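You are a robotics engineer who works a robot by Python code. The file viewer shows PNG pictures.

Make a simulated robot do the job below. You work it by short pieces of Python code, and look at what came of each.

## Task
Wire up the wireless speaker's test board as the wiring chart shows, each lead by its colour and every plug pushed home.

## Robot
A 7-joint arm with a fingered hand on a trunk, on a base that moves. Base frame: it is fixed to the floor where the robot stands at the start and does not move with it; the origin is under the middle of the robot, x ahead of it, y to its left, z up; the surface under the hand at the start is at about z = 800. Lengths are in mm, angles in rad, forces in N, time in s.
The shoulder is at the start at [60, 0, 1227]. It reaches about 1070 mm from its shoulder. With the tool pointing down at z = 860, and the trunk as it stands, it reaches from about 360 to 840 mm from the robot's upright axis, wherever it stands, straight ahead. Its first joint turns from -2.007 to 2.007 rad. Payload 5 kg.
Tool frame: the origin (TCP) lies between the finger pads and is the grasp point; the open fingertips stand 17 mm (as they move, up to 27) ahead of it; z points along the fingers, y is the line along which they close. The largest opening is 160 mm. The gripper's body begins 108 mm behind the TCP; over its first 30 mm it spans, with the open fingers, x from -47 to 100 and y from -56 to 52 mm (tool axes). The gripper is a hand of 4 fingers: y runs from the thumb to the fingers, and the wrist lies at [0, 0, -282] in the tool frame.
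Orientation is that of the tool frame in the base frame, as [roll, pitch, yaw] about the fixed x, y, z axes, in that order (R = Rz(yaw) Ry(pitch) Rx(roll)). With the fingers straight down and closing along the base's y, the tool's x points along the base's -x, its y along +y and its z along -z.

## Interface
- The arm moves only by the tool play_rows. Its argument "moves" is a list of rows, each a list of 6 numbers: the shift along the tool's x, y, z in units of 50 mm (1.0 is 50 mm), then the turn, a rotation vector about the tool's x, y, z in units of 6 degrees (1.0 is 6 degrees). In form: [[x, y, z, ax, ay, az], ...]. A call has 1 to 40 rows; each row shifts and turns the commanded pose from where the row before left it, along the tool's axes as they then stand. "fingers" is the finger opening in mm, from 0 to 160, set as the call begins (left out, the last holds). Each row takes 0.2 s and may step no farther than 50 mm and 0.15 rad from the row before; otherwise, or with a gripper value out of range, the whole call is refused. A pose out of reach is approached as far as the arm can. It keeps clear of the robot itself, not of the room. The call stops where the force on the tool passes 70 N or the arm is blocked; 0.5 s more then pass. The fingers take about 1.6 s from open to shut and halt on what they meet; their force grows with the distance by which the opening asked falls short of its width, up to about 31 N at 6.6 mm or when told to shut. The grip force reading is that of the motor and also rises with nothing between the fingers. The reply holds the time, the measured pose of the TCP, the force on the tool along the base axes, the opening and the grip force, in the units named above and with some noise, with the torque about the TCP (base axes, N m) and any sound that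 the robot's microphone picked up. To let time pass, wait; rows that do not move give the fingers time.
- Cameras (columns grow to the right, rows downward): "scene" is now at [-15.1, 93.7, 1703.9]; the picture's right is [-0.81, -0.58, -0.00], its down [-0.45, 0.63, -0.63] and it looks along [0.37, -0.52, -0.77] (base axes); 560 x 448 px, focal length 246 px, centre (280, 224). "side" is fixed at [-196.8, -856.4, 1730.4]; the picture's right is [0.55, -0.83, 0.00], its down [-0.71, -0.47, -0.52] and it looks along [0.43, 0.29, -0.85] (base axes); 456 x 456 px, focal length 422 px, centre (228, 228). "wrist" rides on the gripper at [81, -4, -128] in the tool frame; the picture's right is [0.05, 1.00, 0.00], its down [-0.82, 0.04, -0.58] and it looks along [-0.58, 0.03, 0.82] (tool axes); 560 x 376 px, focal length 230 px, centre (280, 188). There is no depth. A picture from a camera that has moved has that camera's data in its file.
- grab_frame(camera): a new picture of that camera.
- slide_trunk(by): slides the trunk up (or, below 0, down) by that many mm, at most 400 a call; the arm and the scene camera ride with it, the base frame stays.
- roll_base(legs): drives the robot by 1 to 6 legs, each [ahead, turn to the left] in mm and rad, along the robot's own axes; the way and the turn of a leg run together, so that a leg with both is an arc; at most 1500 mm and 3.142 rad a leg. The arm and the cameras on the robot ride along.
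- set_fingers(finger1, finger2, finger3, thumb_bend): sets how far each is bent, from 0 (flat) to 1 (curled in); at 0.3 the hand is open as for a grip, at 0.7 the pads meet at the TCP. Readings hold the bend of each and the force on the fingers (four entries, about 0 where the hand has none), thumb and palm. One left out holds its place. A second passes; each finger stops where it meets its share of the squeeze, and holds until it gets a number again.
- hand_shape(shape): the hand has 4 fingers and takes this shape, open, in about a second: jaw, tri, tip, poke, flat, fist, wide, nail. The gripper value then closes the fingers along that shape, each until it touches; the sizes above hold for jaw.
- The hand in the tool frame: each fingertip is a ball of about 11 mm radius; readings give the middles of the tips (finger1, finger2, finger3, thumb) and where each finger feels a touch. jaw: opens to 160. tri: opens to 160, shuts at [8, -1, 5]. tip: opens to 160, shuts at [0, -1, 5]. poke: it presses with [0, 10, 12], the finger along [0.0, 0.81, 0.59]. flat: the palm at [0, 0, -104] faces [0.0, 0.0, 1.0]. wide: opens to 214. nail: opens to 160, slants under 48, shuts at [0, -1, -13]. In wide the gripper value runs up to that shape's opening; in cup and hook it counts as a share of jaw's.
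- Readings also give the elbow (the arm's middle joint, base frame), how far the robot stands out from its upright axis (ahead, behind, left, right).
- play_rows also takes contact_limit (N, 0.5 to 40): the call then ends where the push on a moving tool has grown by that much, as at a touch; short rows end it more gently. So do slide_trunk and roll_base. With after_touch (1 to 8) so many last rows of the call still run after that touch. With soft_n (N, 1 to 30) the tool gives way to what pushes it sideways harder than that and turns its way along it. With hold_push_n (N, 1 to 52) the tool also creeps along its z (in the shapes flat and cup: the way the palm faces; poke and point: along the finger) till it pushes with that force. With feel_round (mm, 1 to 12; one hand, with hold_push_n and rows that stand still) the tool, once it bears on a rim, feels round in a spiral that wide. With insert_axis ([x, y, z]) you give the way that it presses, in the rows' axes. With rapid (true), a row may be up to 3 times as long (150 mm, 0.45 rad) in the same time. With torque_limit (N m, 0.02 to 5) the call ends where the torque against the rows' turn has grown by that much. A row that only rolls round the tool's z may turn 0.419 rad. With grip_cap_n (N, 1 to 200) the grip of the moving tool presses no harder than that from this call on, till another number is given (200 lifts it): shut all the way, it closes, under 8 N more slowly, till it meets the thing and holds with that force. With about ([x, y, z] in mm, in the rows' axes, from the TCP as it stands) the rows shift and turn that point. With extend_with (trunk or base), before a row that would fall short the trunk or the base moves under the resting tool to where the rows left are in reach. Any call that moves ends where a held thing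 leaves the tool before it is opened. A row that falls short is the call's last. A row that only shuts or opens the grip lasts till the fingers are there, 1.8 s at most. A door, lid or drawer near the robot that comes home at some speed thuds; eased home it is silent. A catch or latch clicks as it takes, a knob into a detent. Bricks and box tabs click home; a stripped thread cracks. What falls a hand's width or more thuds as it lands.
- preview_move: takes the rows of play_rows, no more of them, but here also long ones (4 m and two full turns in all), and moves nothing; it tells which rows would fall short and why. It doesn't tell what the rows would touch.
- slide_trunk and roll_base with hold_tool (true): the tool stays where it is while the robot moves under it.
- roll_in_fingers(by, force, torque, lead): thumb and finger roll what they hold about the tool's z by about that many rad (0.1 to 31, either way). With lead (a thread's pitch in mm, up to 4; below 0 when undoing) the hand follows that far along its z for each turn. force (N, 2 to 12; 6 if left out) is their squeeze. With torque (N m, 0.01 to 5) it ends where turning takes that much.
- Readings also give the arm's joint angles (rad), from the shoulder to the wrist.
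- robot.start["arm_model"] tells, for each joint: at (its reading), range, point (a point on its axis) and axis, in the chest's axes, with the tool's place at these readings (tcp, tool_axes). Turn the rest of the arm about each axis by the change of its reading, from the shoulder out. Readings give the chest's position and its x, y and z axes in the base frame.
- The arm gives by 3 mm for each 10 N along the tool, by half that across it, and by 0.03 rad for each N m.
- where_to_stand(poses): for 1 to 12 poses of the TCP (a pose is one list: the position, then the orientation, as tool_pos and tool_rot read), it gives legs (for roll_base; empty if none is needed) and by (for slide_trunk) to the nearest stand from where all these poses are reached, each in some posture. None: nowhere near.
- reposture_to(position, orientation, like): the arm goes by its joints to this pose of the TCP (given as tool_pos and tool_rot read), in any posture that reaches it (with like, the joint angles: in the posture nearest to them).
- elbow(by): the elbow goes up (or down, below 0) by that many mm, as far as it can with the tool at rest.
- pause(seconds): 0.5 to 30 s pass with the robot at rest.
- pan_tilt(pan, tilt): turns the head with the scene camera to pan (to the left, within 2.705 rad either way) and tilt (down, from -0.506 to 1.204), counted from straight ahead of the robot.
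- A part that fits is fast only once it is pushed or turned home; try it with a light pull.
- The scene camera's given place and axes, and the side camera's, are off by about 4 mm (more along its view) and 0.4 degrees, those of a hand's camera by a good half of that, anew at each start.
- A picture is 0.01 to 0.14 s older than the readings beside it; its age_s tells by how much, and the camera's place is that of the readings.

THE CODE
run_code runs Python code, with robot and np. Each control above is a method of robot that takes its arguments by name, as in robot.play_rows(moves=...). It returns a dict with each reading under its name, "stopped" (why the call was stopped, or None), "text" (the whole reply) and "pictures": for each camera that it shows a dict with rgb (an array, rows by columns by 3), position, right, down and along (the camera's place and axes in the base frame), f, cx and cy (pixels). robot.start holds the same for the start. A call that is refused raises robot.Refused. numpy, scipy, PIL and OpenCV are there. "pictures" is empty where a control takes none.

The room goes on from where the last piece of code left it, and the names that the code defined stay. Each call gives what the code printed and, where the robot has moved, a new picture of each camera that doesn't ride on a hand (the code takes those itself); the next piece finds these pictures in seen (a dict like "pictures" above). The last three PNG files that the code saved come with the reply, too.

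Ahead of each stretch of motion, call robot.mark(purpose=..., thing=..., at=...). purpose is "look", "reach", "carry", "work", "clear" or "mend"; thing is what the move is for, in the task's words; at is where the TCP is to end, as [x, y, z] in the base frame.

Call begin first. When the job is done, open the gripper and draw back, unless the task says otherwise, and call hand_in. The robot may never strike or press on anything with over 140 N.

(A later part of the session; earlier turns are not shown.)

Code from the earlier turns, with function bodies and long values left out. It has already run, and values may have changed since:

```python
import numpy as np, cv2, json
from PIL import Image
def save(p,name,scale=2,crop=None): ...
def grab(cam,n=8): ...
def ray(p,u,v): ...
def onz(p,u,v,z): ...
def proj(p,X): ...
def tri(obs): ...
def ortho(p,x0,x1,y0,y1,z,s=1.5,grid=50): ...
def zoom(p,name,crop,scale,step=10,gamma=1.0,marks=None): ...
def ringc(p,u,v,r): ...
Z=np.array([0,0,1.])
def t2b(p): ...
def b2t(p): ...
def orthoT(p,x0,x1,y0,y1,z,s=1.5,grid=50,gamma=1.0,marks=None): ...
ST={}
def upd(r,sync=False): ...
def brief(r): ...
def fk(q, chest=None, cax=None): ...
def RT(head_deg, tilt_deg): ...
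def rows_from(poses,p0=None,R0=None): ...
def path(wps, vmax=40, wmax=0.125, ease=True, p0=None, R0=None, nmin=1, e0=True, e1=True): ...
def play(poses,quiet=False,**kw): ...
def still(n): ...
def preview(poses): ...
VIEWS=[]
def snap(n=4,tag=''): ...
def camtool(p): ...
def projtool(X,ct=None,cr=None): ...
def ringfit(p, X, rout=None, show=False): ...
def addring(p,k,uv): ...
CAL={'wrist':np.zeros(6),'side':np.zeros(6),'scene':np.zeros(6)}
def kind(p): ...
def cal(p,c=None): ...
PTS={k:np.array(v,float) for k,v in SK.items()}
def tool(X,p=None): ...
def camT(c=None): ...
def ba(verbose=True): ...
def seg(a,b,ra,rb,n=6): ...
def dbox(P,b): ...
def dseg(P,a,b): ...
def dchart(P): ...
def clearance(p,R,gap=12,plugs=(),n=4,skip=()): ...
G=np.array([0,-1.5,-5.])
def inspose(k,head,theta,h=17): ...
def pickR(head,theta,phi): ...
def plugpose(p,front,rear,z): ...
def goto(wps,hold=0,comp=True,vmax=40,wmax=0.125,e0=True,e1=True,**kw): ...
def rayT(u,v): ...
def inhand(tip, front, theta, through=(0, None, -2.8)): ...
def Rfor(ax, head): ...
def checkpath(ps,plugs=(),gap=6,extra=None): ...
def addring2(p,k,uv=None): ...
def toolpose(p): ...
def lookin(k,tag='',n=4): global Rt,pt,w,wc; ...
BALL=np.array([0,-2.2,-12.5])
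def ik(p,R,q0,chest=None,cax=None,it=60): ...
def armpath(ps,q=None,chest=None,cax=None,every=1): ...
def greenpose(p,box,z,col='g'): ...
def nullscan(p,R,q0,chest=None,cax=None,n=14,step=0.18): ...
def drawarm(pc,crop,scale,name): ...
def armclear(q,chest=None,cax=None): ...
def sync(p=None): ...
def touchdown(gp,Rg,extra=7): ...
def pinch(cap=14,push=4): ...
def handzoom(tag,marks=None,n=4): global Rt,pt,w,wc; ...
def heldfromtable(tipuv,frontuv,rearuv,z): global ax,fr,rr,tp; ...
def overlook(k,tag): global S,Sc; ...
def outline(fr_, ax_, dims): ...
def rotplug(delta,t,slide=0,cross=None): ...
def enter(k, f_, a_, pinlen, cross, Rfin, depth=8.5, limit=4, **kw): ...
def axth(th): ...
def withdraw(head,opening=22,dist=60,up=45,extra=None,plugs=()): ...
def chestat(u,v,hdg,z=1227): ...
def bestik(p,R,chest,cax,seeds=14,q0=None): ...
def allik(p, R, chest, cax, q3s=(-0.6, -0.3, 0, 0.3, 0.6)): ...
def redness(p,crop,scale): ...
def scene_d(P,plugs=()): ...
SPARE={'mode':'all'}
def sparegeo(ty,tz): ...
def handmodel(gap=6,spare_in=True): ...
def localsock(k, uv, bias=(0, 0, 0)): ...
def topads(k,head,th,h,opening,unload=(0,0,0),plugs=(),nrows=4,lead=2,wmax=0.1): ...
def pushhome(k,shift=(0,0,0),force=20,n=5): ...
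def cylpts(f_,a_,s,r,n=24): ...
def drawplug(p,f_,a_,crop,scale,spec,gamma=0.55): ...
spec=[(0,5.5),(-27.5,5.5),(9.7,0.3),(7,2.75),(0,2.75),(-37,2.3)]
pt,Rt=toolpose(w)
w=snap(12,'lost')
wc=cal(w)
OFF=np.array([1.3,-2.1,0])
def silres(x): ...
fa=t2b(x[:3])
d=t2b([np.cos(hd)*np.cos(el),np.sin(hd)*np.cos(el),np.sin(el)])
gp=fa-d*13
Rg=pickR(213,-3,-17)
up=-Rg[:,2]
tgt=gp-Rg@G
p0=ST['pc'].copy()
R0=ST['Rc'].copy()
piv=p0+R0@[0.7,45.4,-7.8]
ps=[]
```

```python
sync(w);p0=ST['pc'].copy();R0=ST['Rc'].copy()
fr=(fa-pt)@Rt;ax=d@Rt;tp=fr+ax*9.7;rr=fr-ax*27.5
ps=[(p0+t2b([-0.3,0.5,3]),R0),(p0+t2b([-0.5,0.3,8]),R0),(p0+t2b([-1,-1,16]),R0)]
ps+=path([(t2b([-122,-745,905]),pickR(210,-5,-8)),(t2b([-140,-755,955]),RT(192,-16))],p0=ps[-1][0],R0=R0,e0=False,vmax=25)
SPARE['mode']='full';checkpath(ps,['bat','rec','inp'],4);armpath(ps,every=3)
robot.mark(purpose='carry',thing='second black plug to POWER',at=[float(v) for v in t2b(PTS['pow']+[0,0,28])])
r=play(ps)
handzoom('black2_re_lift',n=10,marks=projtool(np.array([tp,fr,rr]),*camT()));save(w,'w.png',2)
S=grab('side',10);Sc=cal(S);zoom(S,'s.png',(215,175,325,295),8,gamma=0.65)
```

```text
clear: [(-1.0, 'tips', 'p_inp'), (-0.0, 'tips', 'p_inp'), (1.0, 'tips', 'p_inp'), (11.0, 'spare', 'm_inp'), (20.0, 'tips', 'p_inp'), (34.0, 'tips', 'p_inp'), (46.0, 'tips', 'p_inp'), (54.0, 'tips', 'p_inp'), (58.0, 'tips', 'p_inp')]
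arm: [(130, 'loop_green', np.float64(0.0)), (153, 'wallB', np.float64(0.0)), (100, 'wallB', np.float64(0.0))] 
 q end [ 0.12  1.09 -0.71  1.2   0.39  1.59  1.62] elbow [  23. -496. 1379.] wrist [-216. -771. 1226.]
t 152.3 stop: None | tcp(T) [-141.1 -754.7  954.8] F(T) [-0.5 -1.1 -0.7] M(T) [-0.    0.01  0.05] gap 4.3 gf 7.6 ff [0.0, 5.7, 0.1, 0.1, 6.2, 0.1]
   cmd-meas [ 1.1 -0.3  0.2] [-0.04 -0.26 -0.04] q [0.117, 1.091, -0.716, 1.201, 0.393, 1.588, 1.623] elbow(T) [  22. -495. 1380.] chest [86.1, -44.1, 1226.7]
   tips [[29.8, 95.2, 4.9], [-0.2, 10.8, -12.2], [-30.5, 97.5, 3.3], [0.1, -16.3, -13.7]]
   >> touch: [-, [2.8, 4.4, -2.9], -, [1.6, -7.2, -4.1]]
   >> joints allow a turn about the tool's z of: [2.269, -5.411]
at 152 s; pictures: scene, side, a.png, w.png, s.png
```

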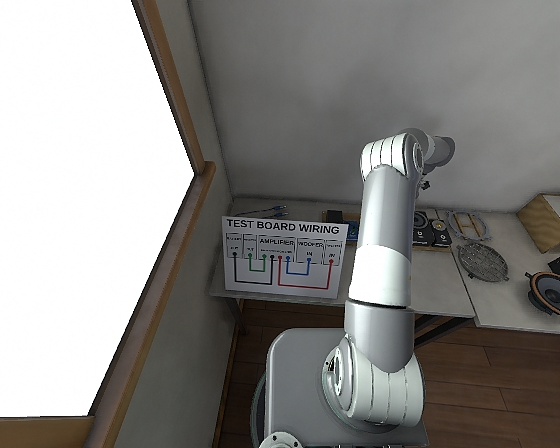

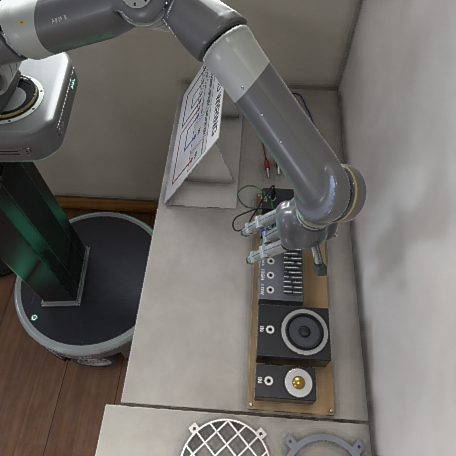

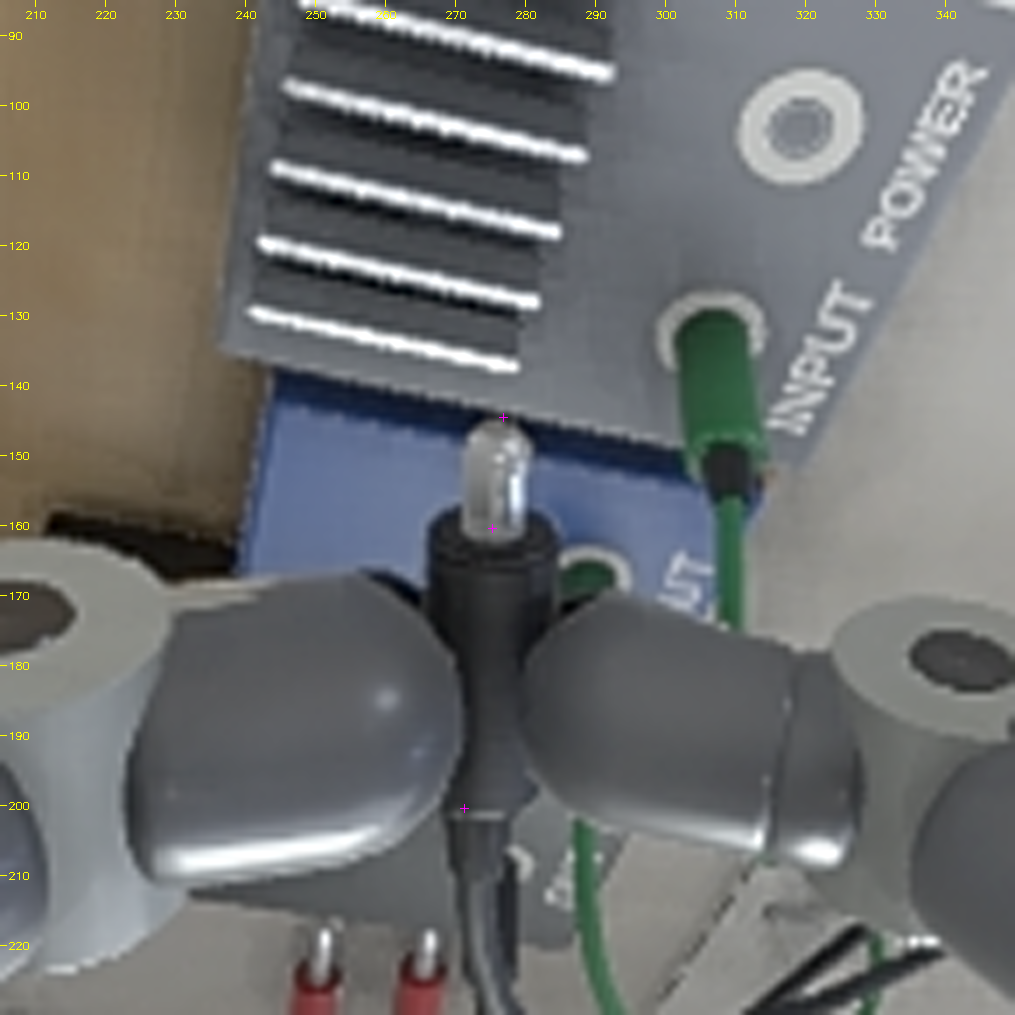

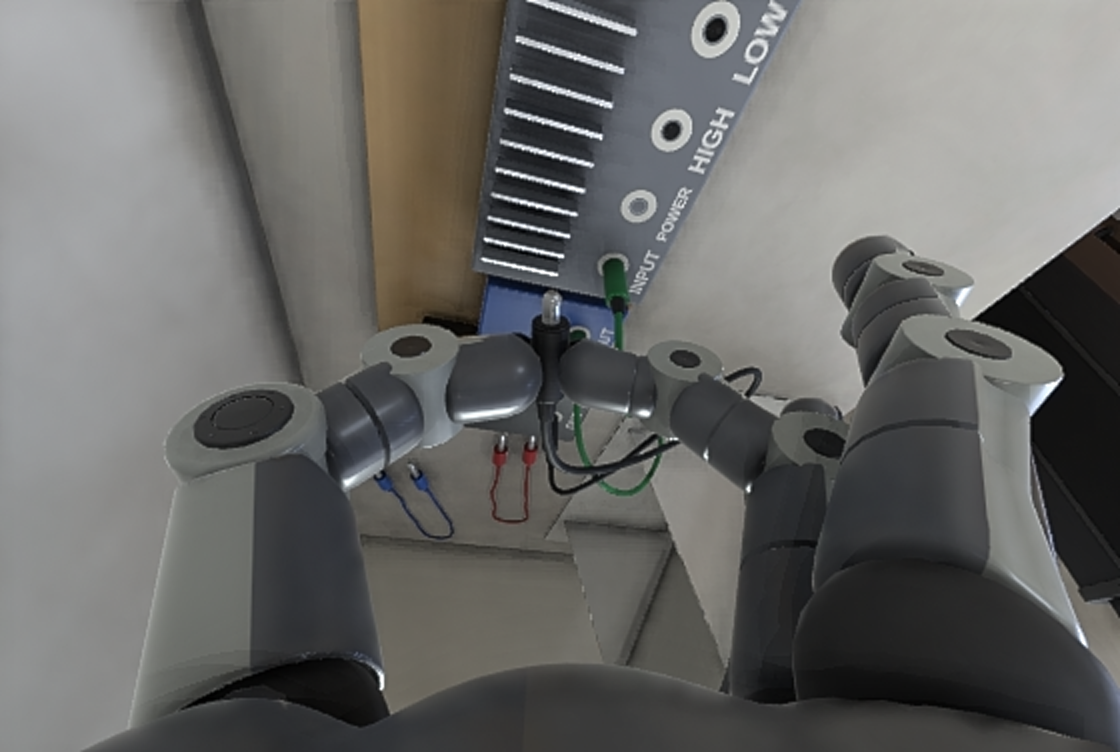

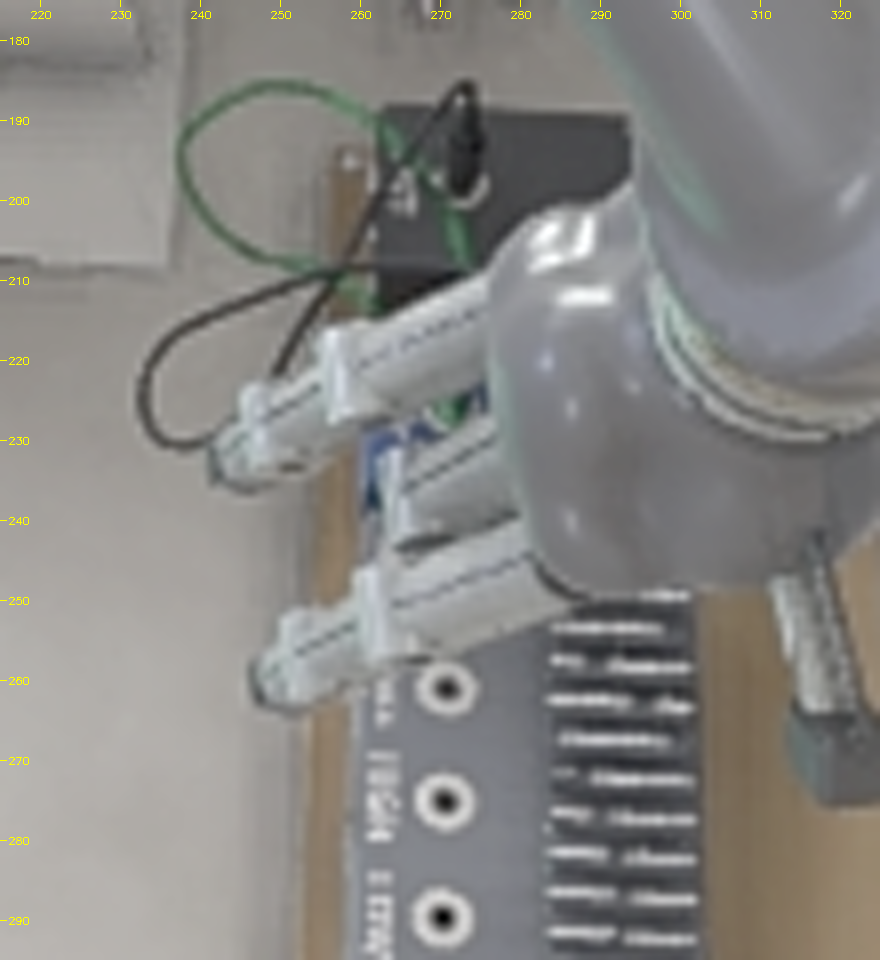

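```python
for k in ('pow','high','low'):
    u_=ringfit(wc,t2b(PTS[k]));print(k,(b2t(onz(wc,*u_,PTS[k][2]))-PTS[k]).round(1))
def toolray(uv):
    o,d_=ray(wc,*uv);return (o-pt)@Rt,d_@Rt
def plugfrom(front_uv,tip_u,th,zc):
    o,d_=toolray(front_uv);a_=axth(th)
    # front point on the ray such that the axis crosses x=0 at z=zc
    t=(zc-o[2]+o[0]*np.tan(np.radians(th)))/(d_[2]-d_[0]*np.tan(np.radians(th)));f_=o+d_*t
    return f_,a_
w=snap(16,'black2_re_lift');wc=cal(w);pt,Rt=toolpose(w)
crop=(255,135,295,220)
ims=[zoom(w,None,crop,10,gamma=0.5)]
for th,zc in ((3,-3),(7,-3),(7,-6)):
    f_,a_=plugfrom((275.4,160.5),276,th,zc);print(f_.round(1));a_[1]=-0.005
    ims.append(drawplug(w,f_,a_,crop,10,spec,gamma=0.5))
Image.fromarray(np.concatenate(ims,1)).save('a.png')
def width(p,v,u0,u1):
    g=np.asarray(p['fl']).mean(2)[int(v)];print(v,np.round(g[u0:u1]).astype(int).tolist())
for v in (150,152,163,165): width(w,v,262,290)
wb=[v for v in VIEWS if v.get('tag')=='black2_over'][-1]
for v in (146,158,160): width(wb,v,262,290)
wb=[v for v in VIEWS if v.get('tag')=='black2_lift'][-1]
for v in (157,159): width(wb,v,262,290)
```

```text
pow [0.2 1.  0. ]
high [0.1 1.  0. ]
low [-0.1  1.   0. ]
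[13.6 -2.2 -2.3]
[13.1 -2.2 -1.4]
[14.7 -2.3 -4.2]
150 [98, 98, 98, 97, 98, 96, 95, 92, 90, 112, 111, 110, 114, 137, 189, 123, 130, 138, 106, 61, 65, 55, 45, 42, 37, 31, 24, 23]
152 [102, 102, 103, 103, 101, 100, 100, 98, 93, 106, 103, 104, 106, 118, 136, 107, 139, 177, 105, 84, 88, 89, 87, 87, 89, 89, 92, 75]
163 [101, 102, 105, 91, 26, 22, 26, 24, 17, 18, 18, 22, 21, 23, 22, 22, 19, 20, 23, 22, 27, 30, 29, 62, 91, 102, 116, 113]
165 [104, 106, 108, 90, 30, 16, 16, 13, 11, 12, 21, 19, 28, 24, 27, 28, 30, 30, 27, 27, 29, 33, 49, 122, 77, 39, 32, 33]
146 [154, 154, 154, 154, 152, 153, 152, 153, 155, 151, 94, 90, 91, 162, 147, 108, 119, 78, 98, 139, 137, 138, 139, 140, 144, 144, 144, 143]
158 [155, 154, 158, 159, 52, 17, 22, 22, 23, 25, 27, 30, 32, 28, 27, 28, 30, 30, 25, 26, 39, 25, 58, 167, 152, 149, 149, 149]
160 [155, 156, 160, 158, 50, 16, 21, 21, 20, 23, 24, 25, 28, 28, 28, 31, 31, 30, 26, 25, 34, 25, 84, 166, 152, 149, 149, 149]
157 [116, 118, 121, 96, 36, 33, 46, 47, 50, 50, 51, 50, 44, 39, 34, 31, 28, 25, 24, 22, 19, 34, 107, 122, 117, 116, 117, 115]
159 [119, 121, 125, 82, 31, 34, 45, 44, 46, 47, 47, 45, 42, 37, 33, 29, 26, 23, 22, 22, 18, 38, 119, 121, 116, 115, 114, 116]
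at 152 s; pictures: a.png
```

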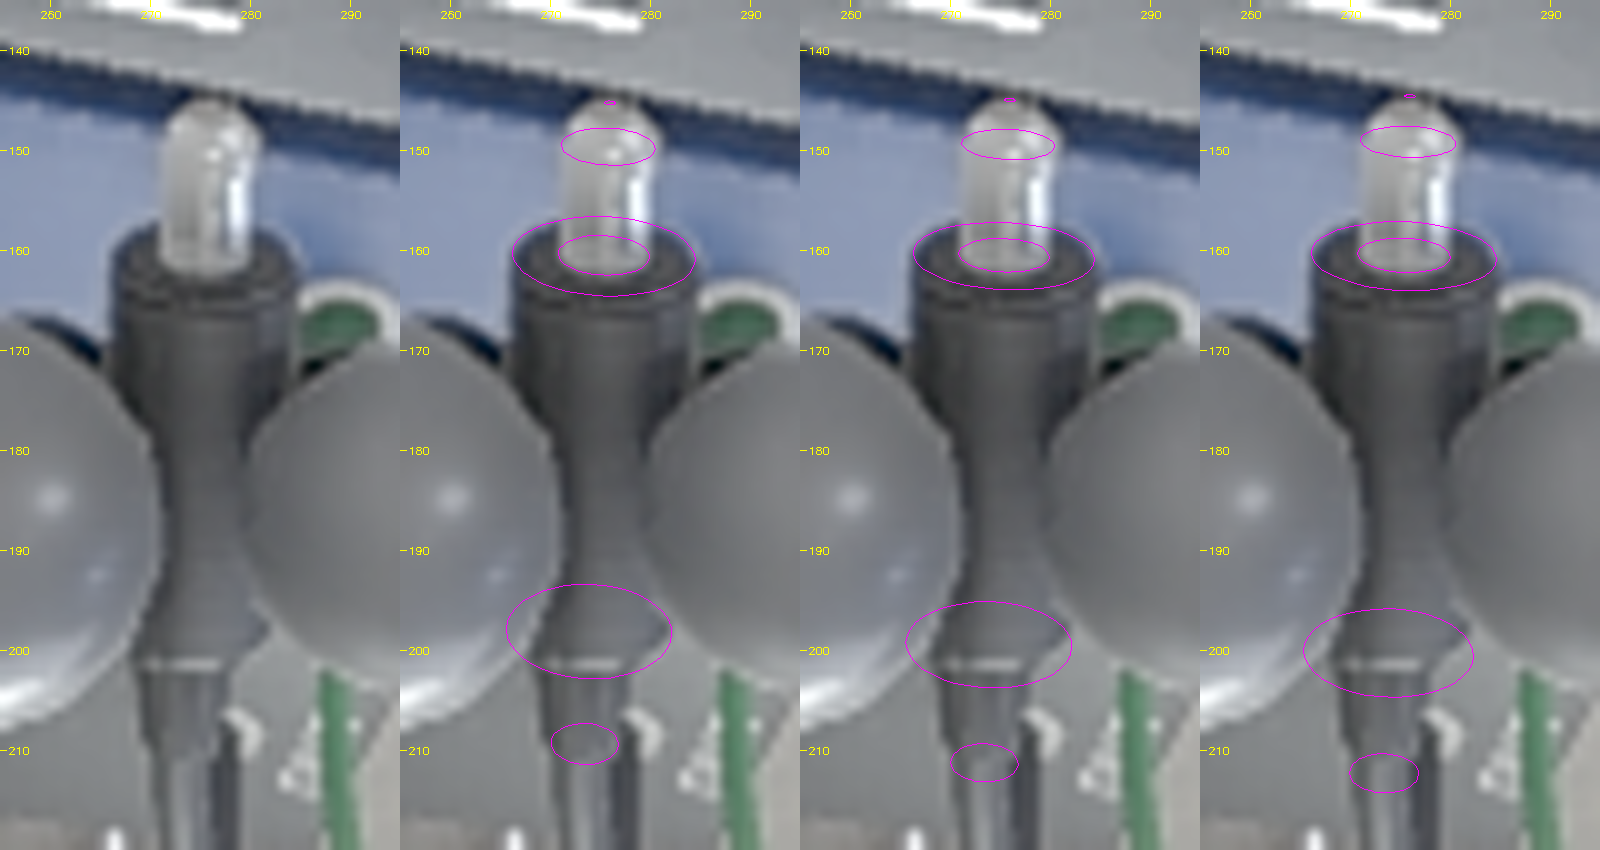

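```python
dO=np.array([-0.2,0.4,0])
for k in PTS: PTS[k]=PTS[k]+dO
OFF=OFF+dO;M=np.stack([S['right'],S['down'],S['along']],1);CAL['side'][:3]+=M.T@t2b(dO)
fr,ax=plugfrom((275.4,160.5),276,2,-3.2);ax[1]=-0.004;tp=fr+ax*9.7;rr=fr-ax*27.5;print(fr.round(1),tp.round(1))
a2=axth(15);a2[1]=-0.004;Ri=Rfor(a2,124);pi_=t2b(PTS['pow'])-Ri@tp+Z*9;print(b2t(pi_))
sync(w)
ps=path([(t2b([-172,-742,960]),RT(160,-38)),(t2b([-178,-718,922]),RT(133,-62)),(t2b([-158,-713,898]),RT(125,-73)),(pi_,Ri)],wmax=0.14)
checkpath(ps,['bat','rec','inp'],4,extra=np.array([tp,fr,rr]));armpath(ps,every=3)
r=play(ps+[ps[-1]]);overlook('pow','black2_over2')
```

```text
[13.9 -2.2 -2.7] [23.6 -2.3 -2.4]
[-135.20909289 -723.76514262  884.91995107]
clear: [(62.0, 'tips', 'p_inp'), (65.0, 'tips', 'p_inp'), (69.0, 'spare', 'p_inp'), (69.0, 'spare', 'p_inp'), (70.0, 'spare', 'p_inp'), (70.0, 'spare', 'p_inp'), (68.0, 'spare', 'p_inp'), (63.0, 'spare', 'p_inp'), (56.0, 'spare', 'loop_green'), (49.0, 'spare', 'loop_green'), (41, 'held', 'm_inp'), (27, 'held', 'm_inp'), (12, 'held', 'm_inp'), (5.0, 'spare', 'loop_green')]
arm: [(92, 'wallB', np.float64(0.0)), (135, 'wallB', np.float64(0.0)), (205, 'm_woo', np.float64(0.0)), (157, 'm_woo', np.float64(0.0)), (106, 'table', np.float64(0.0))] 
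 q end [ 0.61  1.23 -0.29  1.73  1.34  1.81  1.29] elbow [-136. -463. 1321.] wrist [-287. -498.  958.]
t 155.7 stop: None | tcp(T) [-135.7 -722.1  882.4] F(T) [-0.9  0.5 -0.5] M(T) [0.   0.02 0.01] gap 4.3 gf 7.2 ff [0.0, 5.9, 0.0, 0.0, 6.2, 0.0]
   cmd-meas [ 0.4 -1.7  2.5] [-0.16  0.04 -0.27] q [0.602, 1.232, -0.3, 1.728, 1.335, 1.824, 1.286] elbow(T) [-140. -466. 1318.] chest [86.1, -45.0, 1226.1]
   tips [[29.8, 95.2, 4.9], [-0.2, 10.8, -12.2], [-30.5, 97.5, 3.3], [0.1, -16.3, -13.7]]
   >> touch: [-, [2.4, 4.0, -3.6], -, [2.9, -7.5, -3.6]]
   >> joints allow a turn about the tool's z of: [1.745, -4.363]
tip [-141.9 -718.3  860.9] socket [-141.7 -718.   853.8] axis [-0.126  0.188 -0.974] px [[276.0, 145.3], [275.4, 160.5], [273.9, 197.7]]
at 156 s; pictures: scene, side, a.png, w.png, s.png
```

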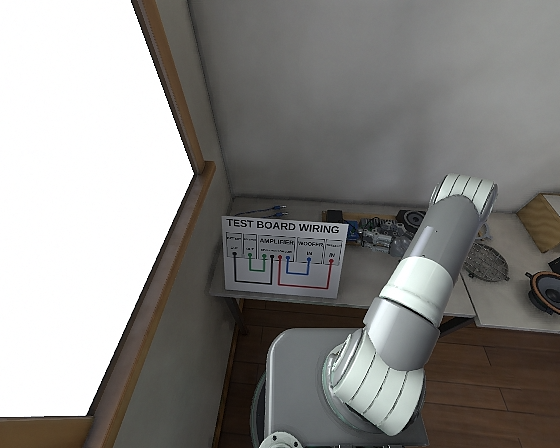

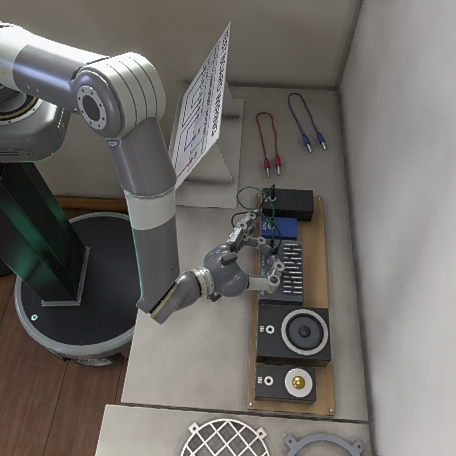

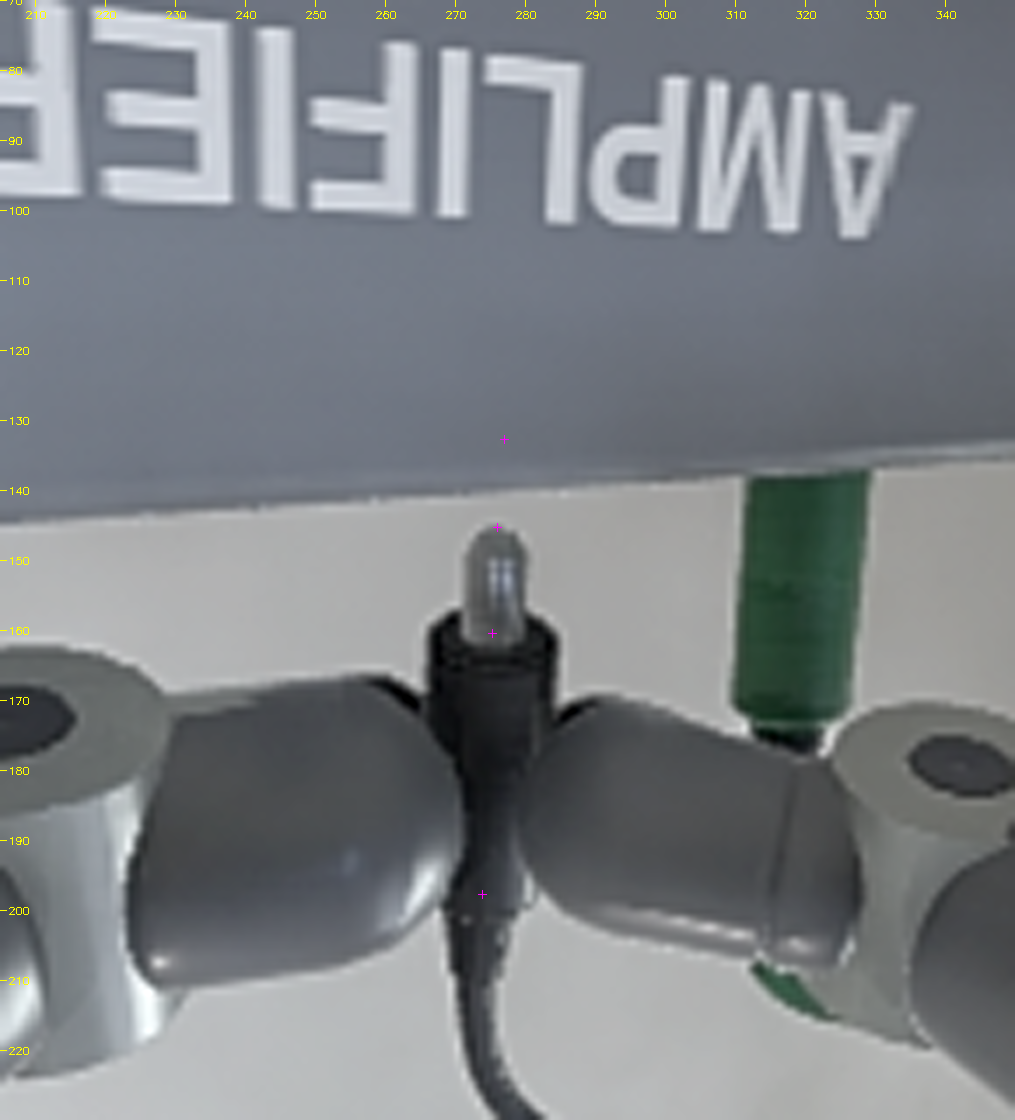

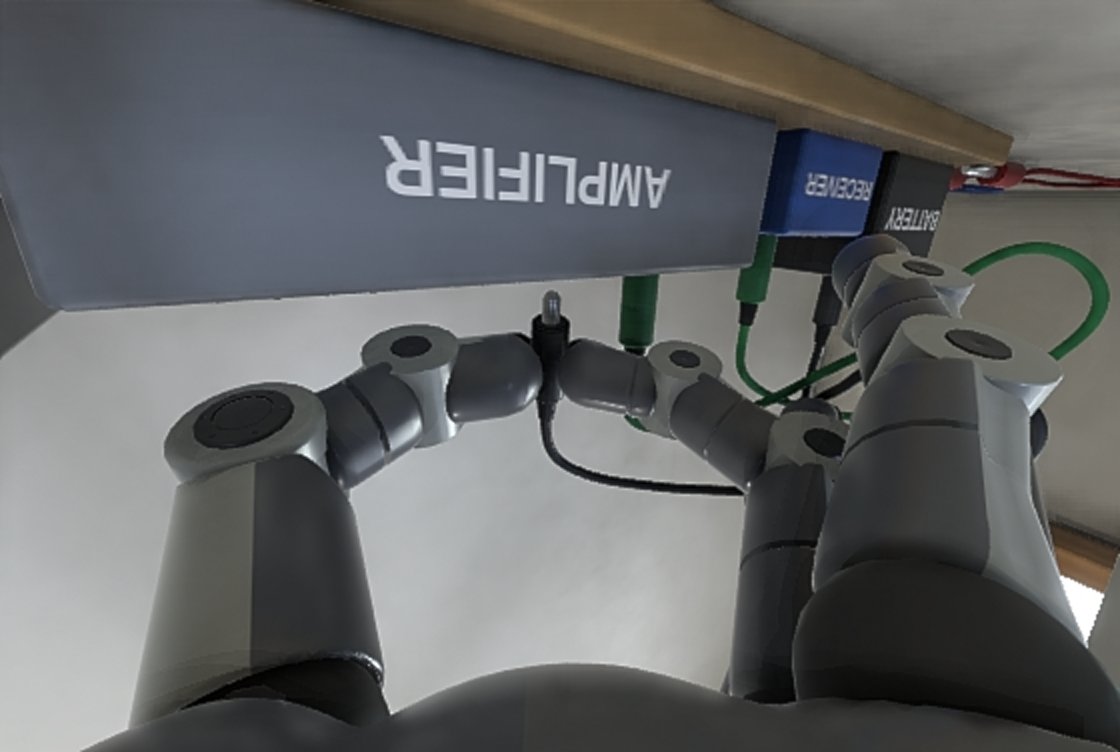

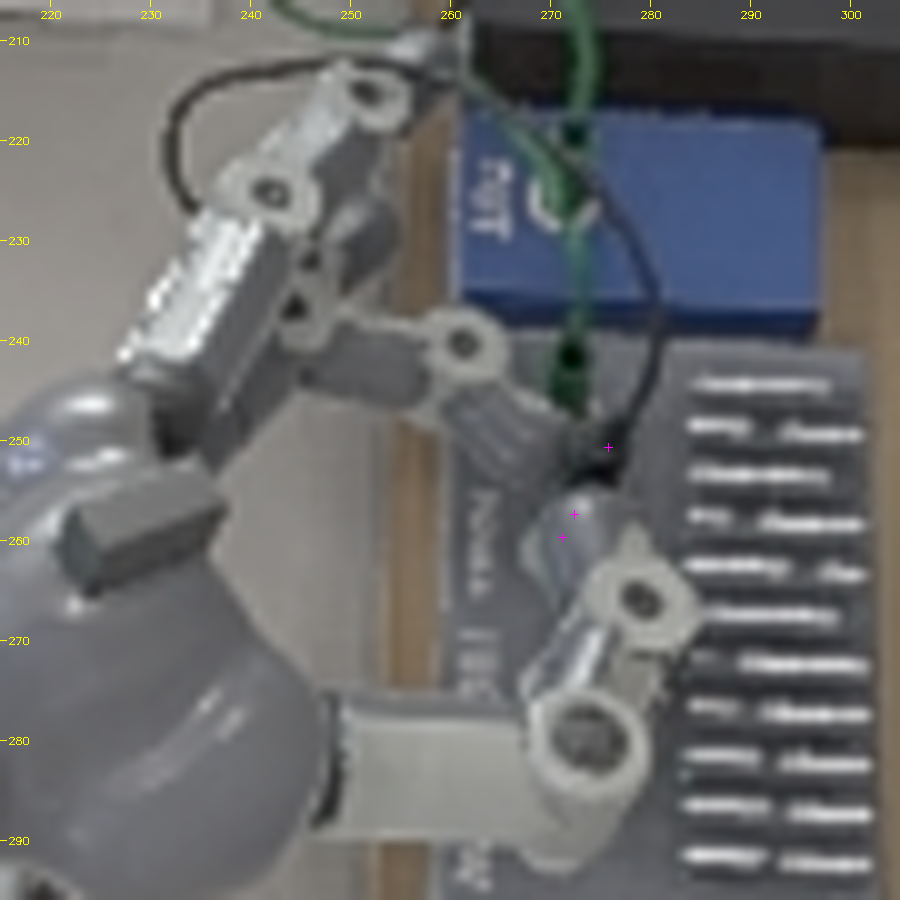

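```python
w=snap(12,'black2_over2');wc=cal(w);pt,Rt=toolpose(w)
print(proj(wc,np.array([t2b(PTS['inp']+[0,0,z]) for z in (5,15,24)]+[t2b(PTS['rec']+[0,0,z]) for z in (15,24)])).round(1))
def centre(p,v,u0,u1,ch='g'):
    im=np.asarray(p['fl'])[int(v),u0:u1];g=im[:,1]-0.5*(im[:,0]+im[:,2]) if ch=='g' else -im.mean(1)
    g=np.clip((g-g.min())/(np.percentile(g,70)-g.min()+1e-6),0,1);g=np.clip((g-0.25)*2,0,1)
    return round(float(((np.arange(u0,u1)+0.5)*g).sum()/g.sum()),2),round(float(g.sum()),1)
print([(v,centre(w,v,305,335)) for v in (141,155,168)],[(v,centre(w,v,364,390)) for v in (140,147)])
print([(v,centre(w,v,268,284,'k')) for v in (150,153)],[(v,centre(w,v,262,289,'k')) for v in (162,164)])
print('tip',b2t(pt+Rt@tp).round(1),PTS['pow'].round(1))
```

```text
[[321.  138.7]
 [319.5 153.7]
 [318.1 166.7]
 [378.2 134.5]
 [376.2 145.5]]
[(141, (320.3, 17.4)), (155, (319.22, 17.5)), (168, (318.19, 17.3))] [(140, (377.12, 14.9)), (147, (375.72, 14.8))]
[(150, (275.93, 8.4)), (153, (275.4, 7.5))] [(162, (275.5, 19.0)), (164, (275.41, 18.8))]
tip [-141.9 -718.3  860.9] [-141.7 -718.   853.8]
at 156 s; pictures: none, as the robot has not moved
```

```python
sync(w);hc=fr+ax*6.95;s_=t2b(PTS['pow']);Rf=Rt.copy()
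pose=lambda z:(s_+Z*(z+2.75)-Rf@hc,Rf)
ps=[pose(z) for z in (4.5,2.5,1,0,-1,-2,-3,-3.8)]
robot.mark(purpose='work',thing='black plug into POWER',at=[float(v) for v in ps[-1][0]])
r=play(ps,contact_limit=2.5)
lookin('pow','black2_in2',n=8)
```

```text
t 157.9 stop: stopped in row 8: the force on the tool changed by as much as was asked; the commanded pose now lies on the row's line, as far along as the tool got | tcp(T) [-135.3 -722.1  872.3] F(T) [ 0.1 -0.3  0.5] M(T) [0.   0.02 0.  ] gap 4.2 gf 7.8 ff [0.0, 6.0, 0.1, 0.0, 6.0, 0.0]
   cmd-meas [0. 0. 0.] [-0.01  0.05 -0.15] q [0.607, 1.255, -0.295, 1.71, 1.337, 1.822, 1.283] elbow(T) [-140. -468. 1311.] chest [86.0, -44.9, 1226.1]
   tips [[29.8, 95.2, 4.9], [-0.2, 10.8, -12.2], [-30.5, 97.5, 3.3], [0.1, -16.3, -13.7]]
   >> touch: [-, [1.3, 4.2, -2.8], -, [1.0, -8.2, -3.0]]
   >> joints allow a turn about the tool's z of: [1.745, -4.363]
   >> stopped in row 8: the force on the tool changed by as much as was asked; the commanded pose now lies on the row's line, as far along as the tool got
tip if unslipped [-142.2 -717.2  850.1] front [-141.  -719.   859.5] socket [-141.7 -718.   853.8]
at 158 s; pictures: scene, side, a.png
```

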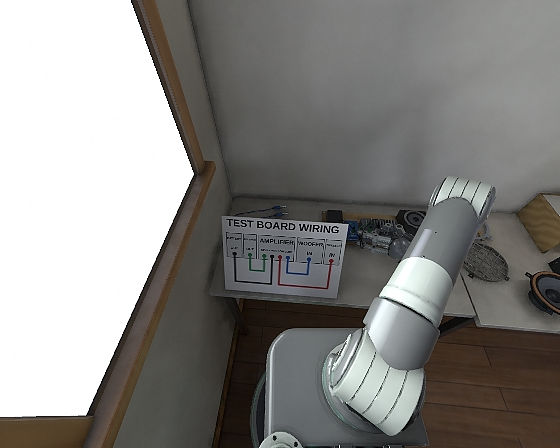

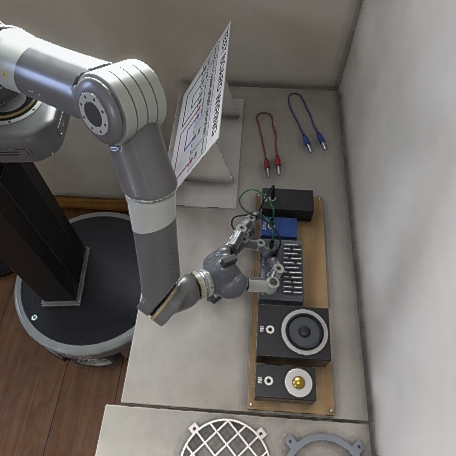

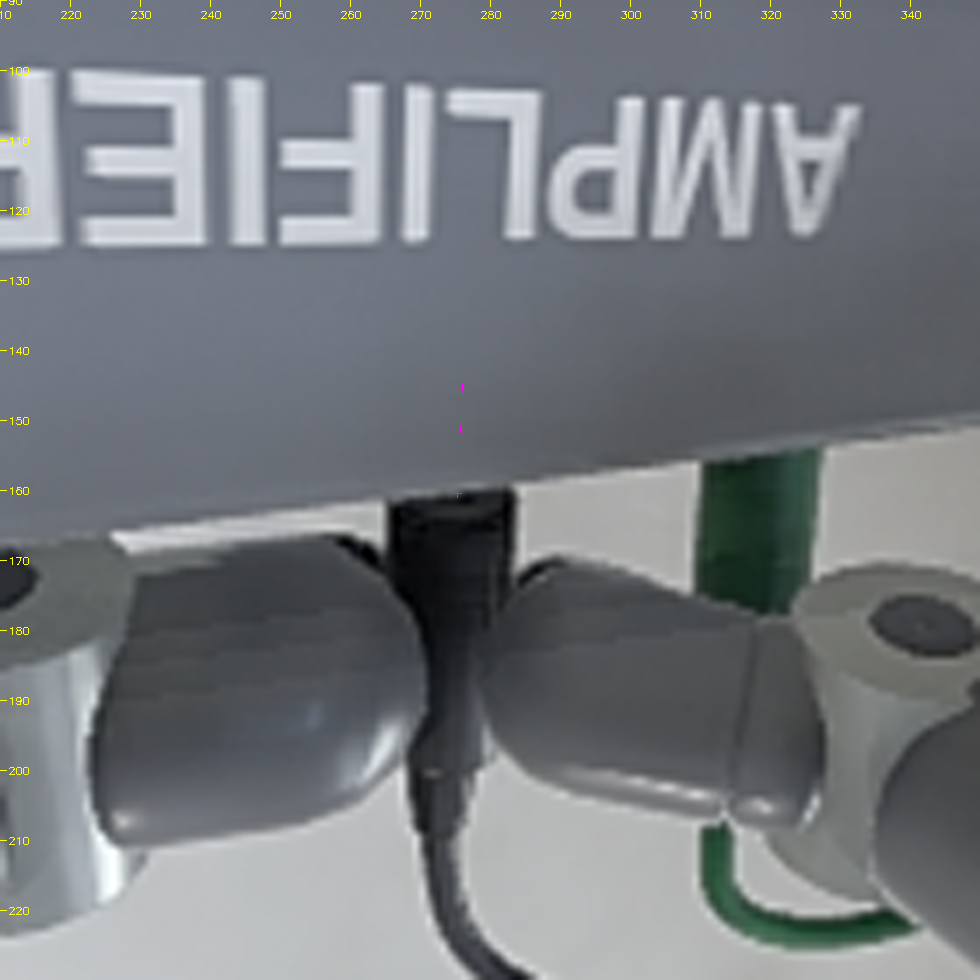

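```python
sync(w);p0=ST['pc'].copy();R0=ST['Rc'].copy();cross=fr-ax*13.9
off=(s_-(p0+R0@cross))*[1,1,0];print(b2t(off))
ps=[(p0+off*f-Z*z,R0) for f,z in ((0.25,0.4),(0.5,0.7),(0.75,1.0),(1.0,1.4),(1.05,2.0),(1.05,2.6))]
print(clearance(*ps[-1],4,['bat','rec','inp'],3))
r=play(ps,contact_limit=6)
lookin('pow','black2_in3',n=8)
S=grab('side',12);Sc=cal(S);zoom(S,'s.png',(250,225,300,275),16,gamma=0.65,marks=proj(Sc,np.array([s_+Z*z for z in (0,32,42)])))
```

```text
[-2.41748761  3.65045904  0.        ]
[(3.0, 'hubs', 'm_inp'), (3.0, 'spare', 'loop_green'), (4.0, 'spare', 'loop_black')]
t 159.6 stop: None | tcp(T) [-138.  -717.8  873.2] F(T) [ 0.1 -0.4  3.1] M(T) [0.01 0.02 0.01] gap 4.1 gf 7.7 ff [0.1, 6.1, 0.0, 0.0, 6.6, 0.0]
   cmd-meas [-0.3 -1.4 -3.6] [ 0.18 -0.07  0.01] q [0.616, 1.258, -0.295, 1.71, 1.328, 1.827, 1.272] elbow(T) [-143. -465. 1304.] chest [86.0, -44.7, 1226.1]
   tips [[29.8, 95.2, 4.9], [-0.2, 10.8, -12.2], [-30.5, 97.5, 3.3], [0.1, -16.6, -14.3]]
   >> touch: [-, [-0.7, 3.3, -3.1], -, [0.5, -8.2, -2.1]]
   >> joints allow a turn about the tool's z of: [1.745, -4.363]
tip if unslipped [-145.3 -712.4  849.9] front [-144.  -714.3  859.3] socket [-141.7 -718.   853.8]
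at 160 s; pictures: scene, side, a.png, s.png
```

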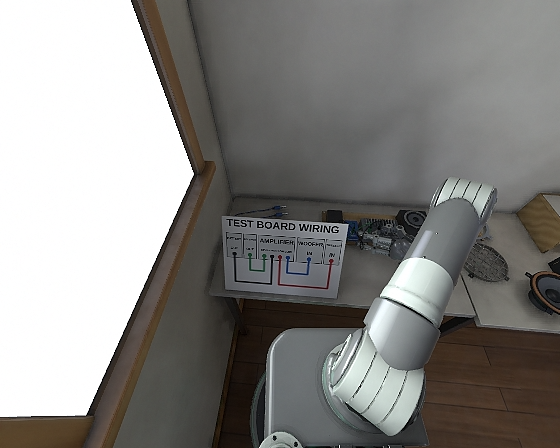

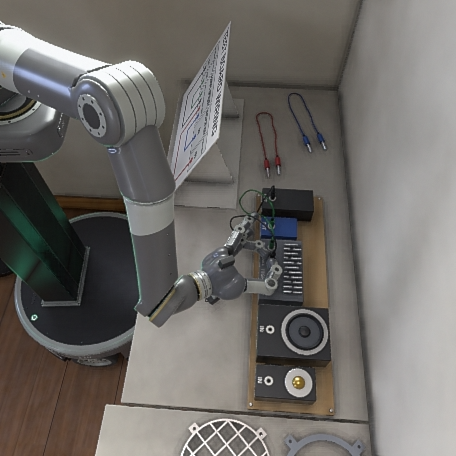

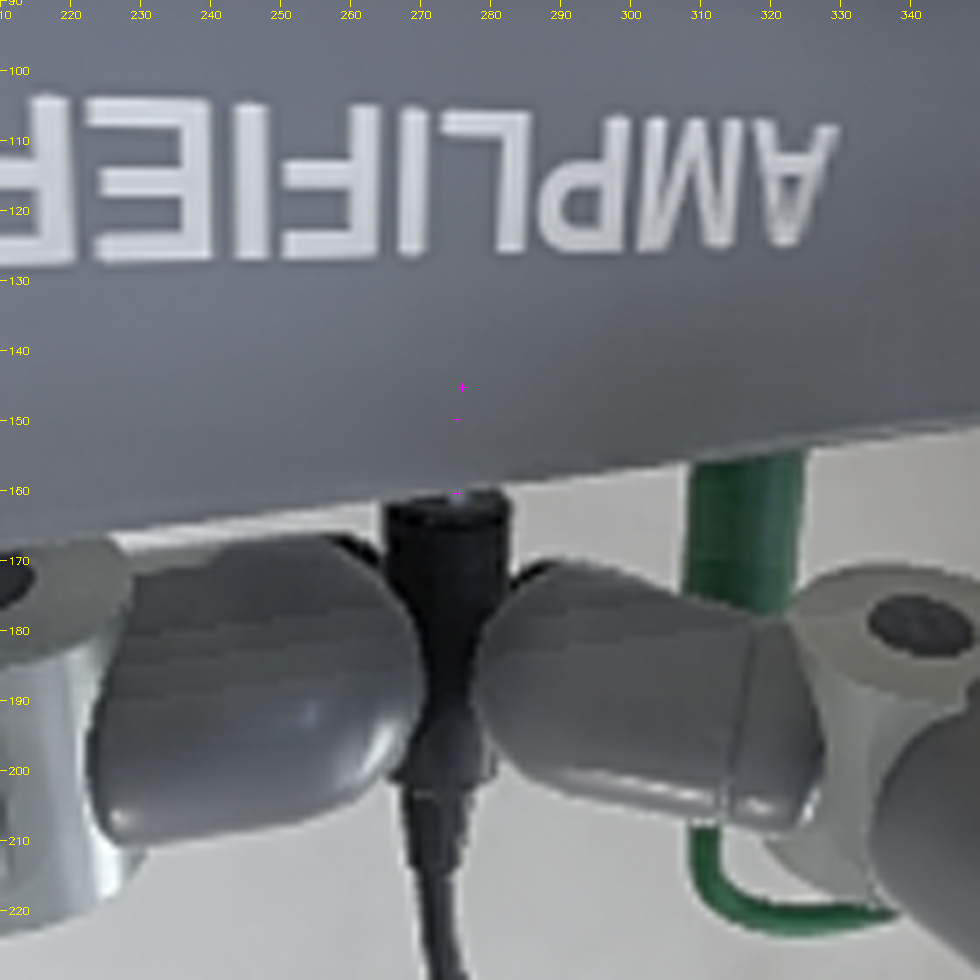

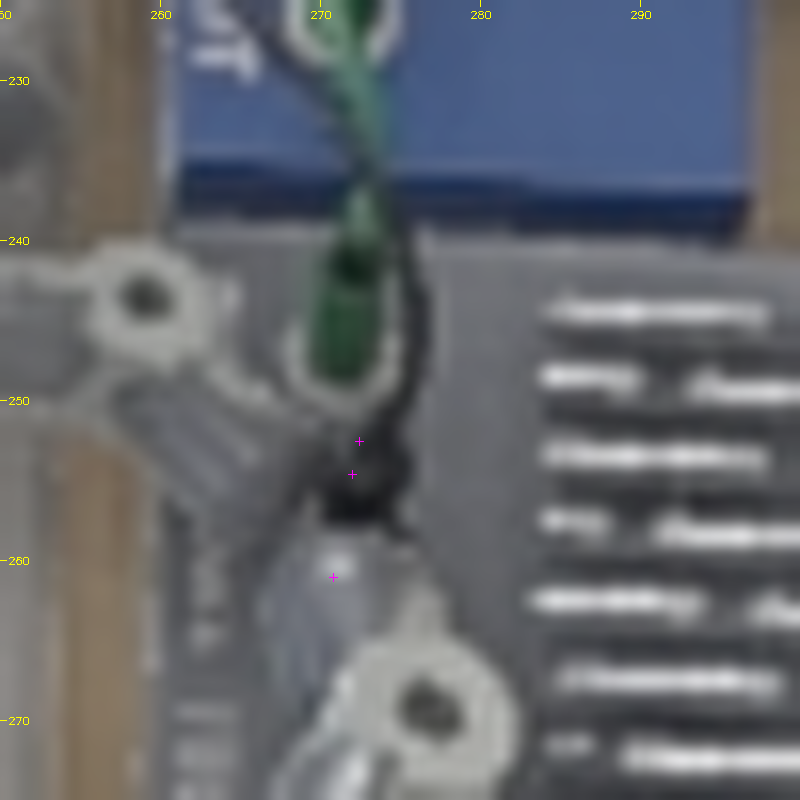

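```python
p0=ST['pc'].copy();R0=ST['Rc'].copy()
r=play([(p0-Z*z,R0) for z in (0.3,0.7,1.1,1.5)],contact_limit=4.5,grip_cap_n=18)
lookin('pow','black2_in4',n=8)
S=grab('side',12);Sc=cal(S);zoom(S,'s.png',(215,195,300,280),10,gamma=0.65,marks=proj(Sc,np.array([s_+Z*z for z in (0,32,42)])))
```

```text
t 160.6 stop: None | tcp(T) [-138.7 -717.3  871.6] F(T) [ 0.1 -0.3  5.7] M(T) [0.03 0.01 0.  ] gap 2.2 gf 18.3 ff [0.0, 15.7, 0.1, 0.0, 15.8, 0.0]
   cmd-meas [ 0.4 -1.9 -3.5] [ 0.16 -0.05 -0.1 ] q [0.618, 1.26, -0.295, 1.709, 1.328, 1.827, 1.272] elbow(T) [-143. -464. 1307.] chest [85.9, -44.6, 1226.2]
   tips [[30.3, 95.2, 3.2], [-0.2, 10.8, -12.2], [-31.0, 94.9, 4.0], [-0.8, -16.6, -12.8]]
   >> touch: [-, [-1.1, 2.8, -1.5], -, [0.0, -8.2, -0.9]]
   >> joints allow a turn about the tool's z of: [1.745, -4.363]
tip if unslipped [-145.2 -712.8  849.4] front [-144.  -714.6  858.9] socket [-141.7 -718.   853.8]
at 161 s; pictures: scene, side, a.png, s.png
```

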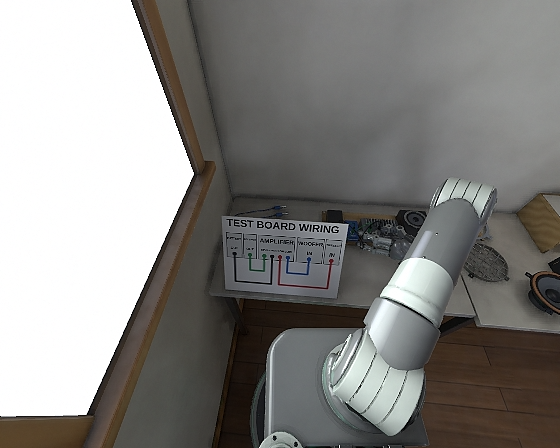

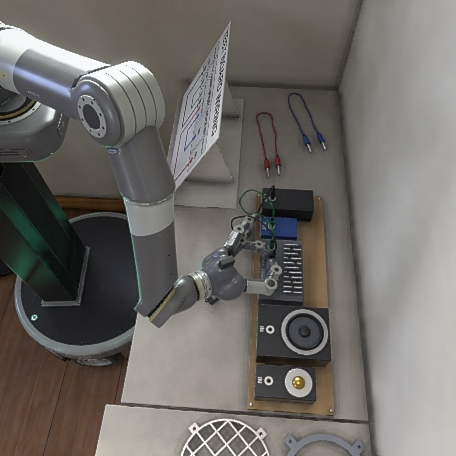

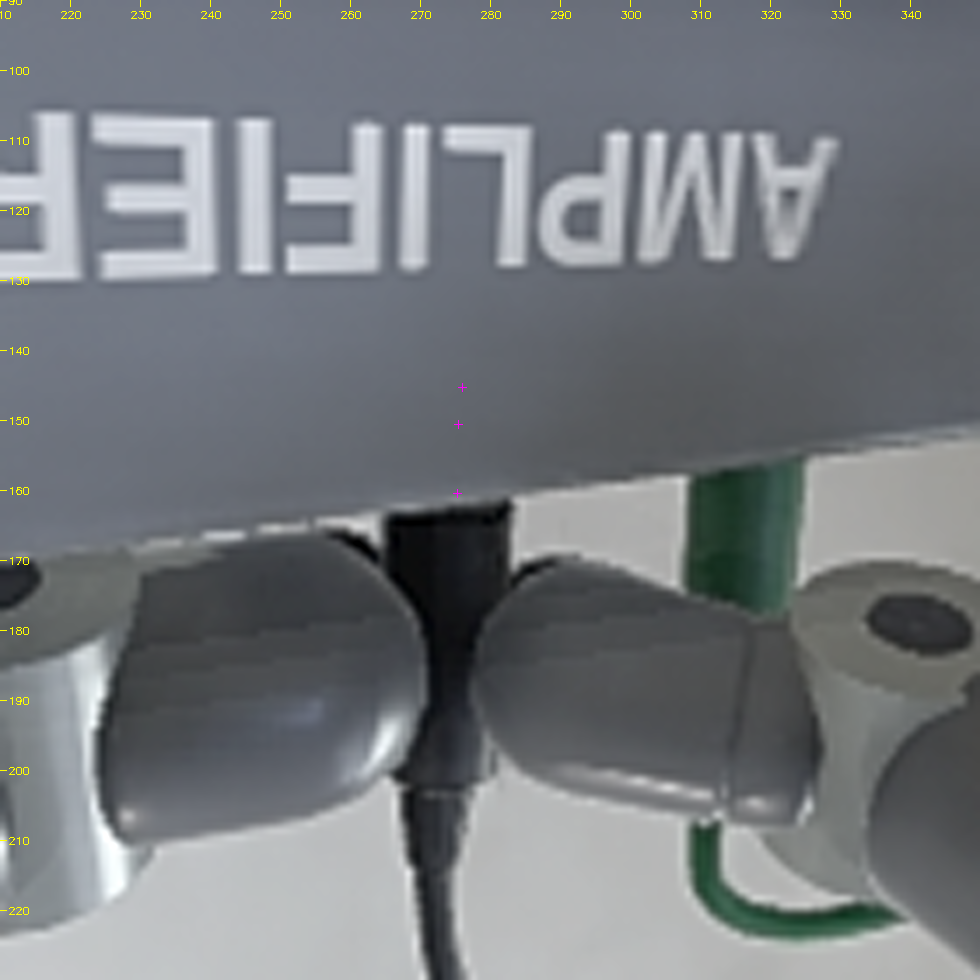

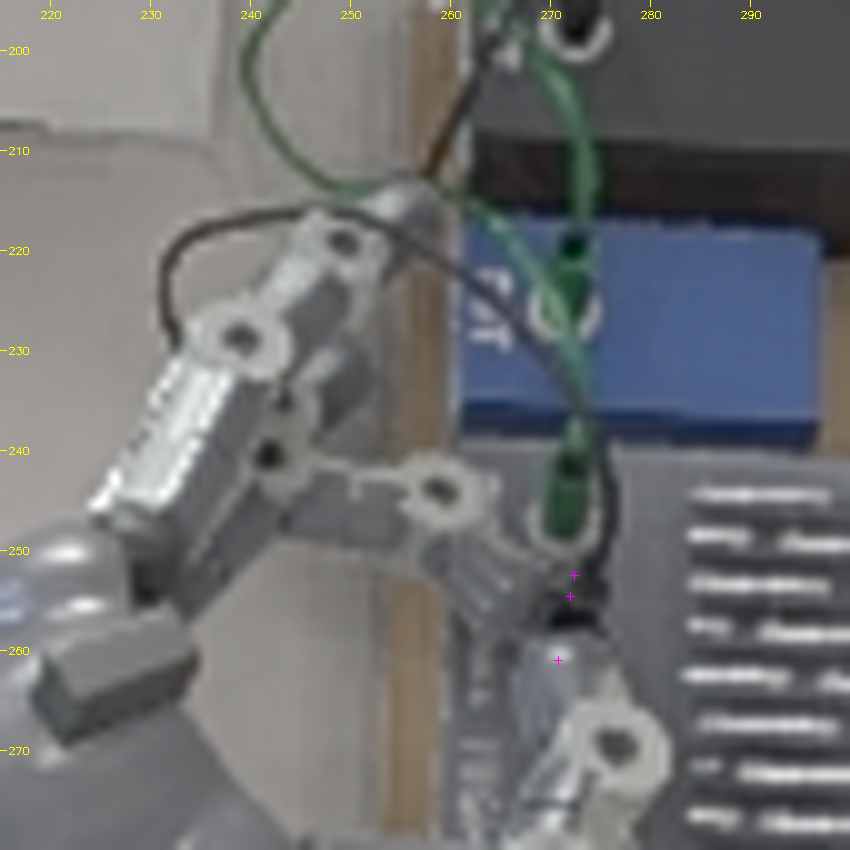

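```python
SPARE['mode']='out'
for lean in (122,128,135):
    for th in (30,40):
        R1=Rfor(axth(th),lean)
        print(lean,th,clearance(t2b(PTS['pow']+[0,0,26])-R1@BALL,R1,17,['bat','rec','inp'],4,skip=('loop_green','loop_black')),clearance(t2b(PTS['pow']+[0,0,19])-R1@BALL,R1,9,['bat','rec','inp'],3,skip=('loop_green','loop_black')))
```

```text
122 30 [(3.0, 'tips', 'p_inp'), (7.0, 'hubs', 'fins'), (10.0, 'hubs', 'p_inp'), (11.0, 'f2', 'p_inp')] [(4.0, 'tips', 'p_inp'), (5.0, 'hubs', 'fins'), (6.0, 'hubs', 'm_inp')]
122 40 [(3.0, 'tips', 'p_inp'), (9.0, 'hubs', 'fins'), (9.0, 'hubs', 'p_inp'), (10.0, 'f2', 'p_inp')] [(3.0, 'tips', 'p_inp'), (5.0, 'hubs', 'p_inp'), (6.0, 'hubs', 'fins')]
128 30 [(5.0, 'hubs', 'fins'), (5.0, 'tips', 'p_inp'), (9.0, 'thumb', 'fins'), (9.0, 'tips', 'fins')] [(2.0, 'hubs', 'fins'), (4.0, 'thumb', 'fins'), (5.0, 'tips', 'fins')]
128 40 [(5.0, 'tips', 'p_inp'), (7.0, 'hubs', 'fins'), (9.0, 'tips', 'fins'), (10.0, 'thumb', 'fins')] [(3.0, 'hubs', 'fins'), (5.0, 'thumb', 'fins'), (6.0, 'tips', 'fins')]
135 30 [(3.0, 'hubs', 'fins'), (8.0, 'thumb', 'fins'), (8.0, 'tips', 'fins'), (8.0, 'tips', 'p_inp')] [(-2.0, 'hubs', 'fins'), (2.0, 'thumb', 'fins'), (3.0, 'tips', 'fins')]
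135 40 [(5.0, 'hubs', 'fins'), (7.0, 'tips', 'p_inp'), (8.0, 'tips', 'fins'), (10.0, 'thumb', 'fins')] [(-0.0, 'hubs', 'fins'), (3.0, 'thumb', 'fins'), (4.0, 'tips', 'fins')]
at 161 s; pictures: none, as the robot has not moved
```

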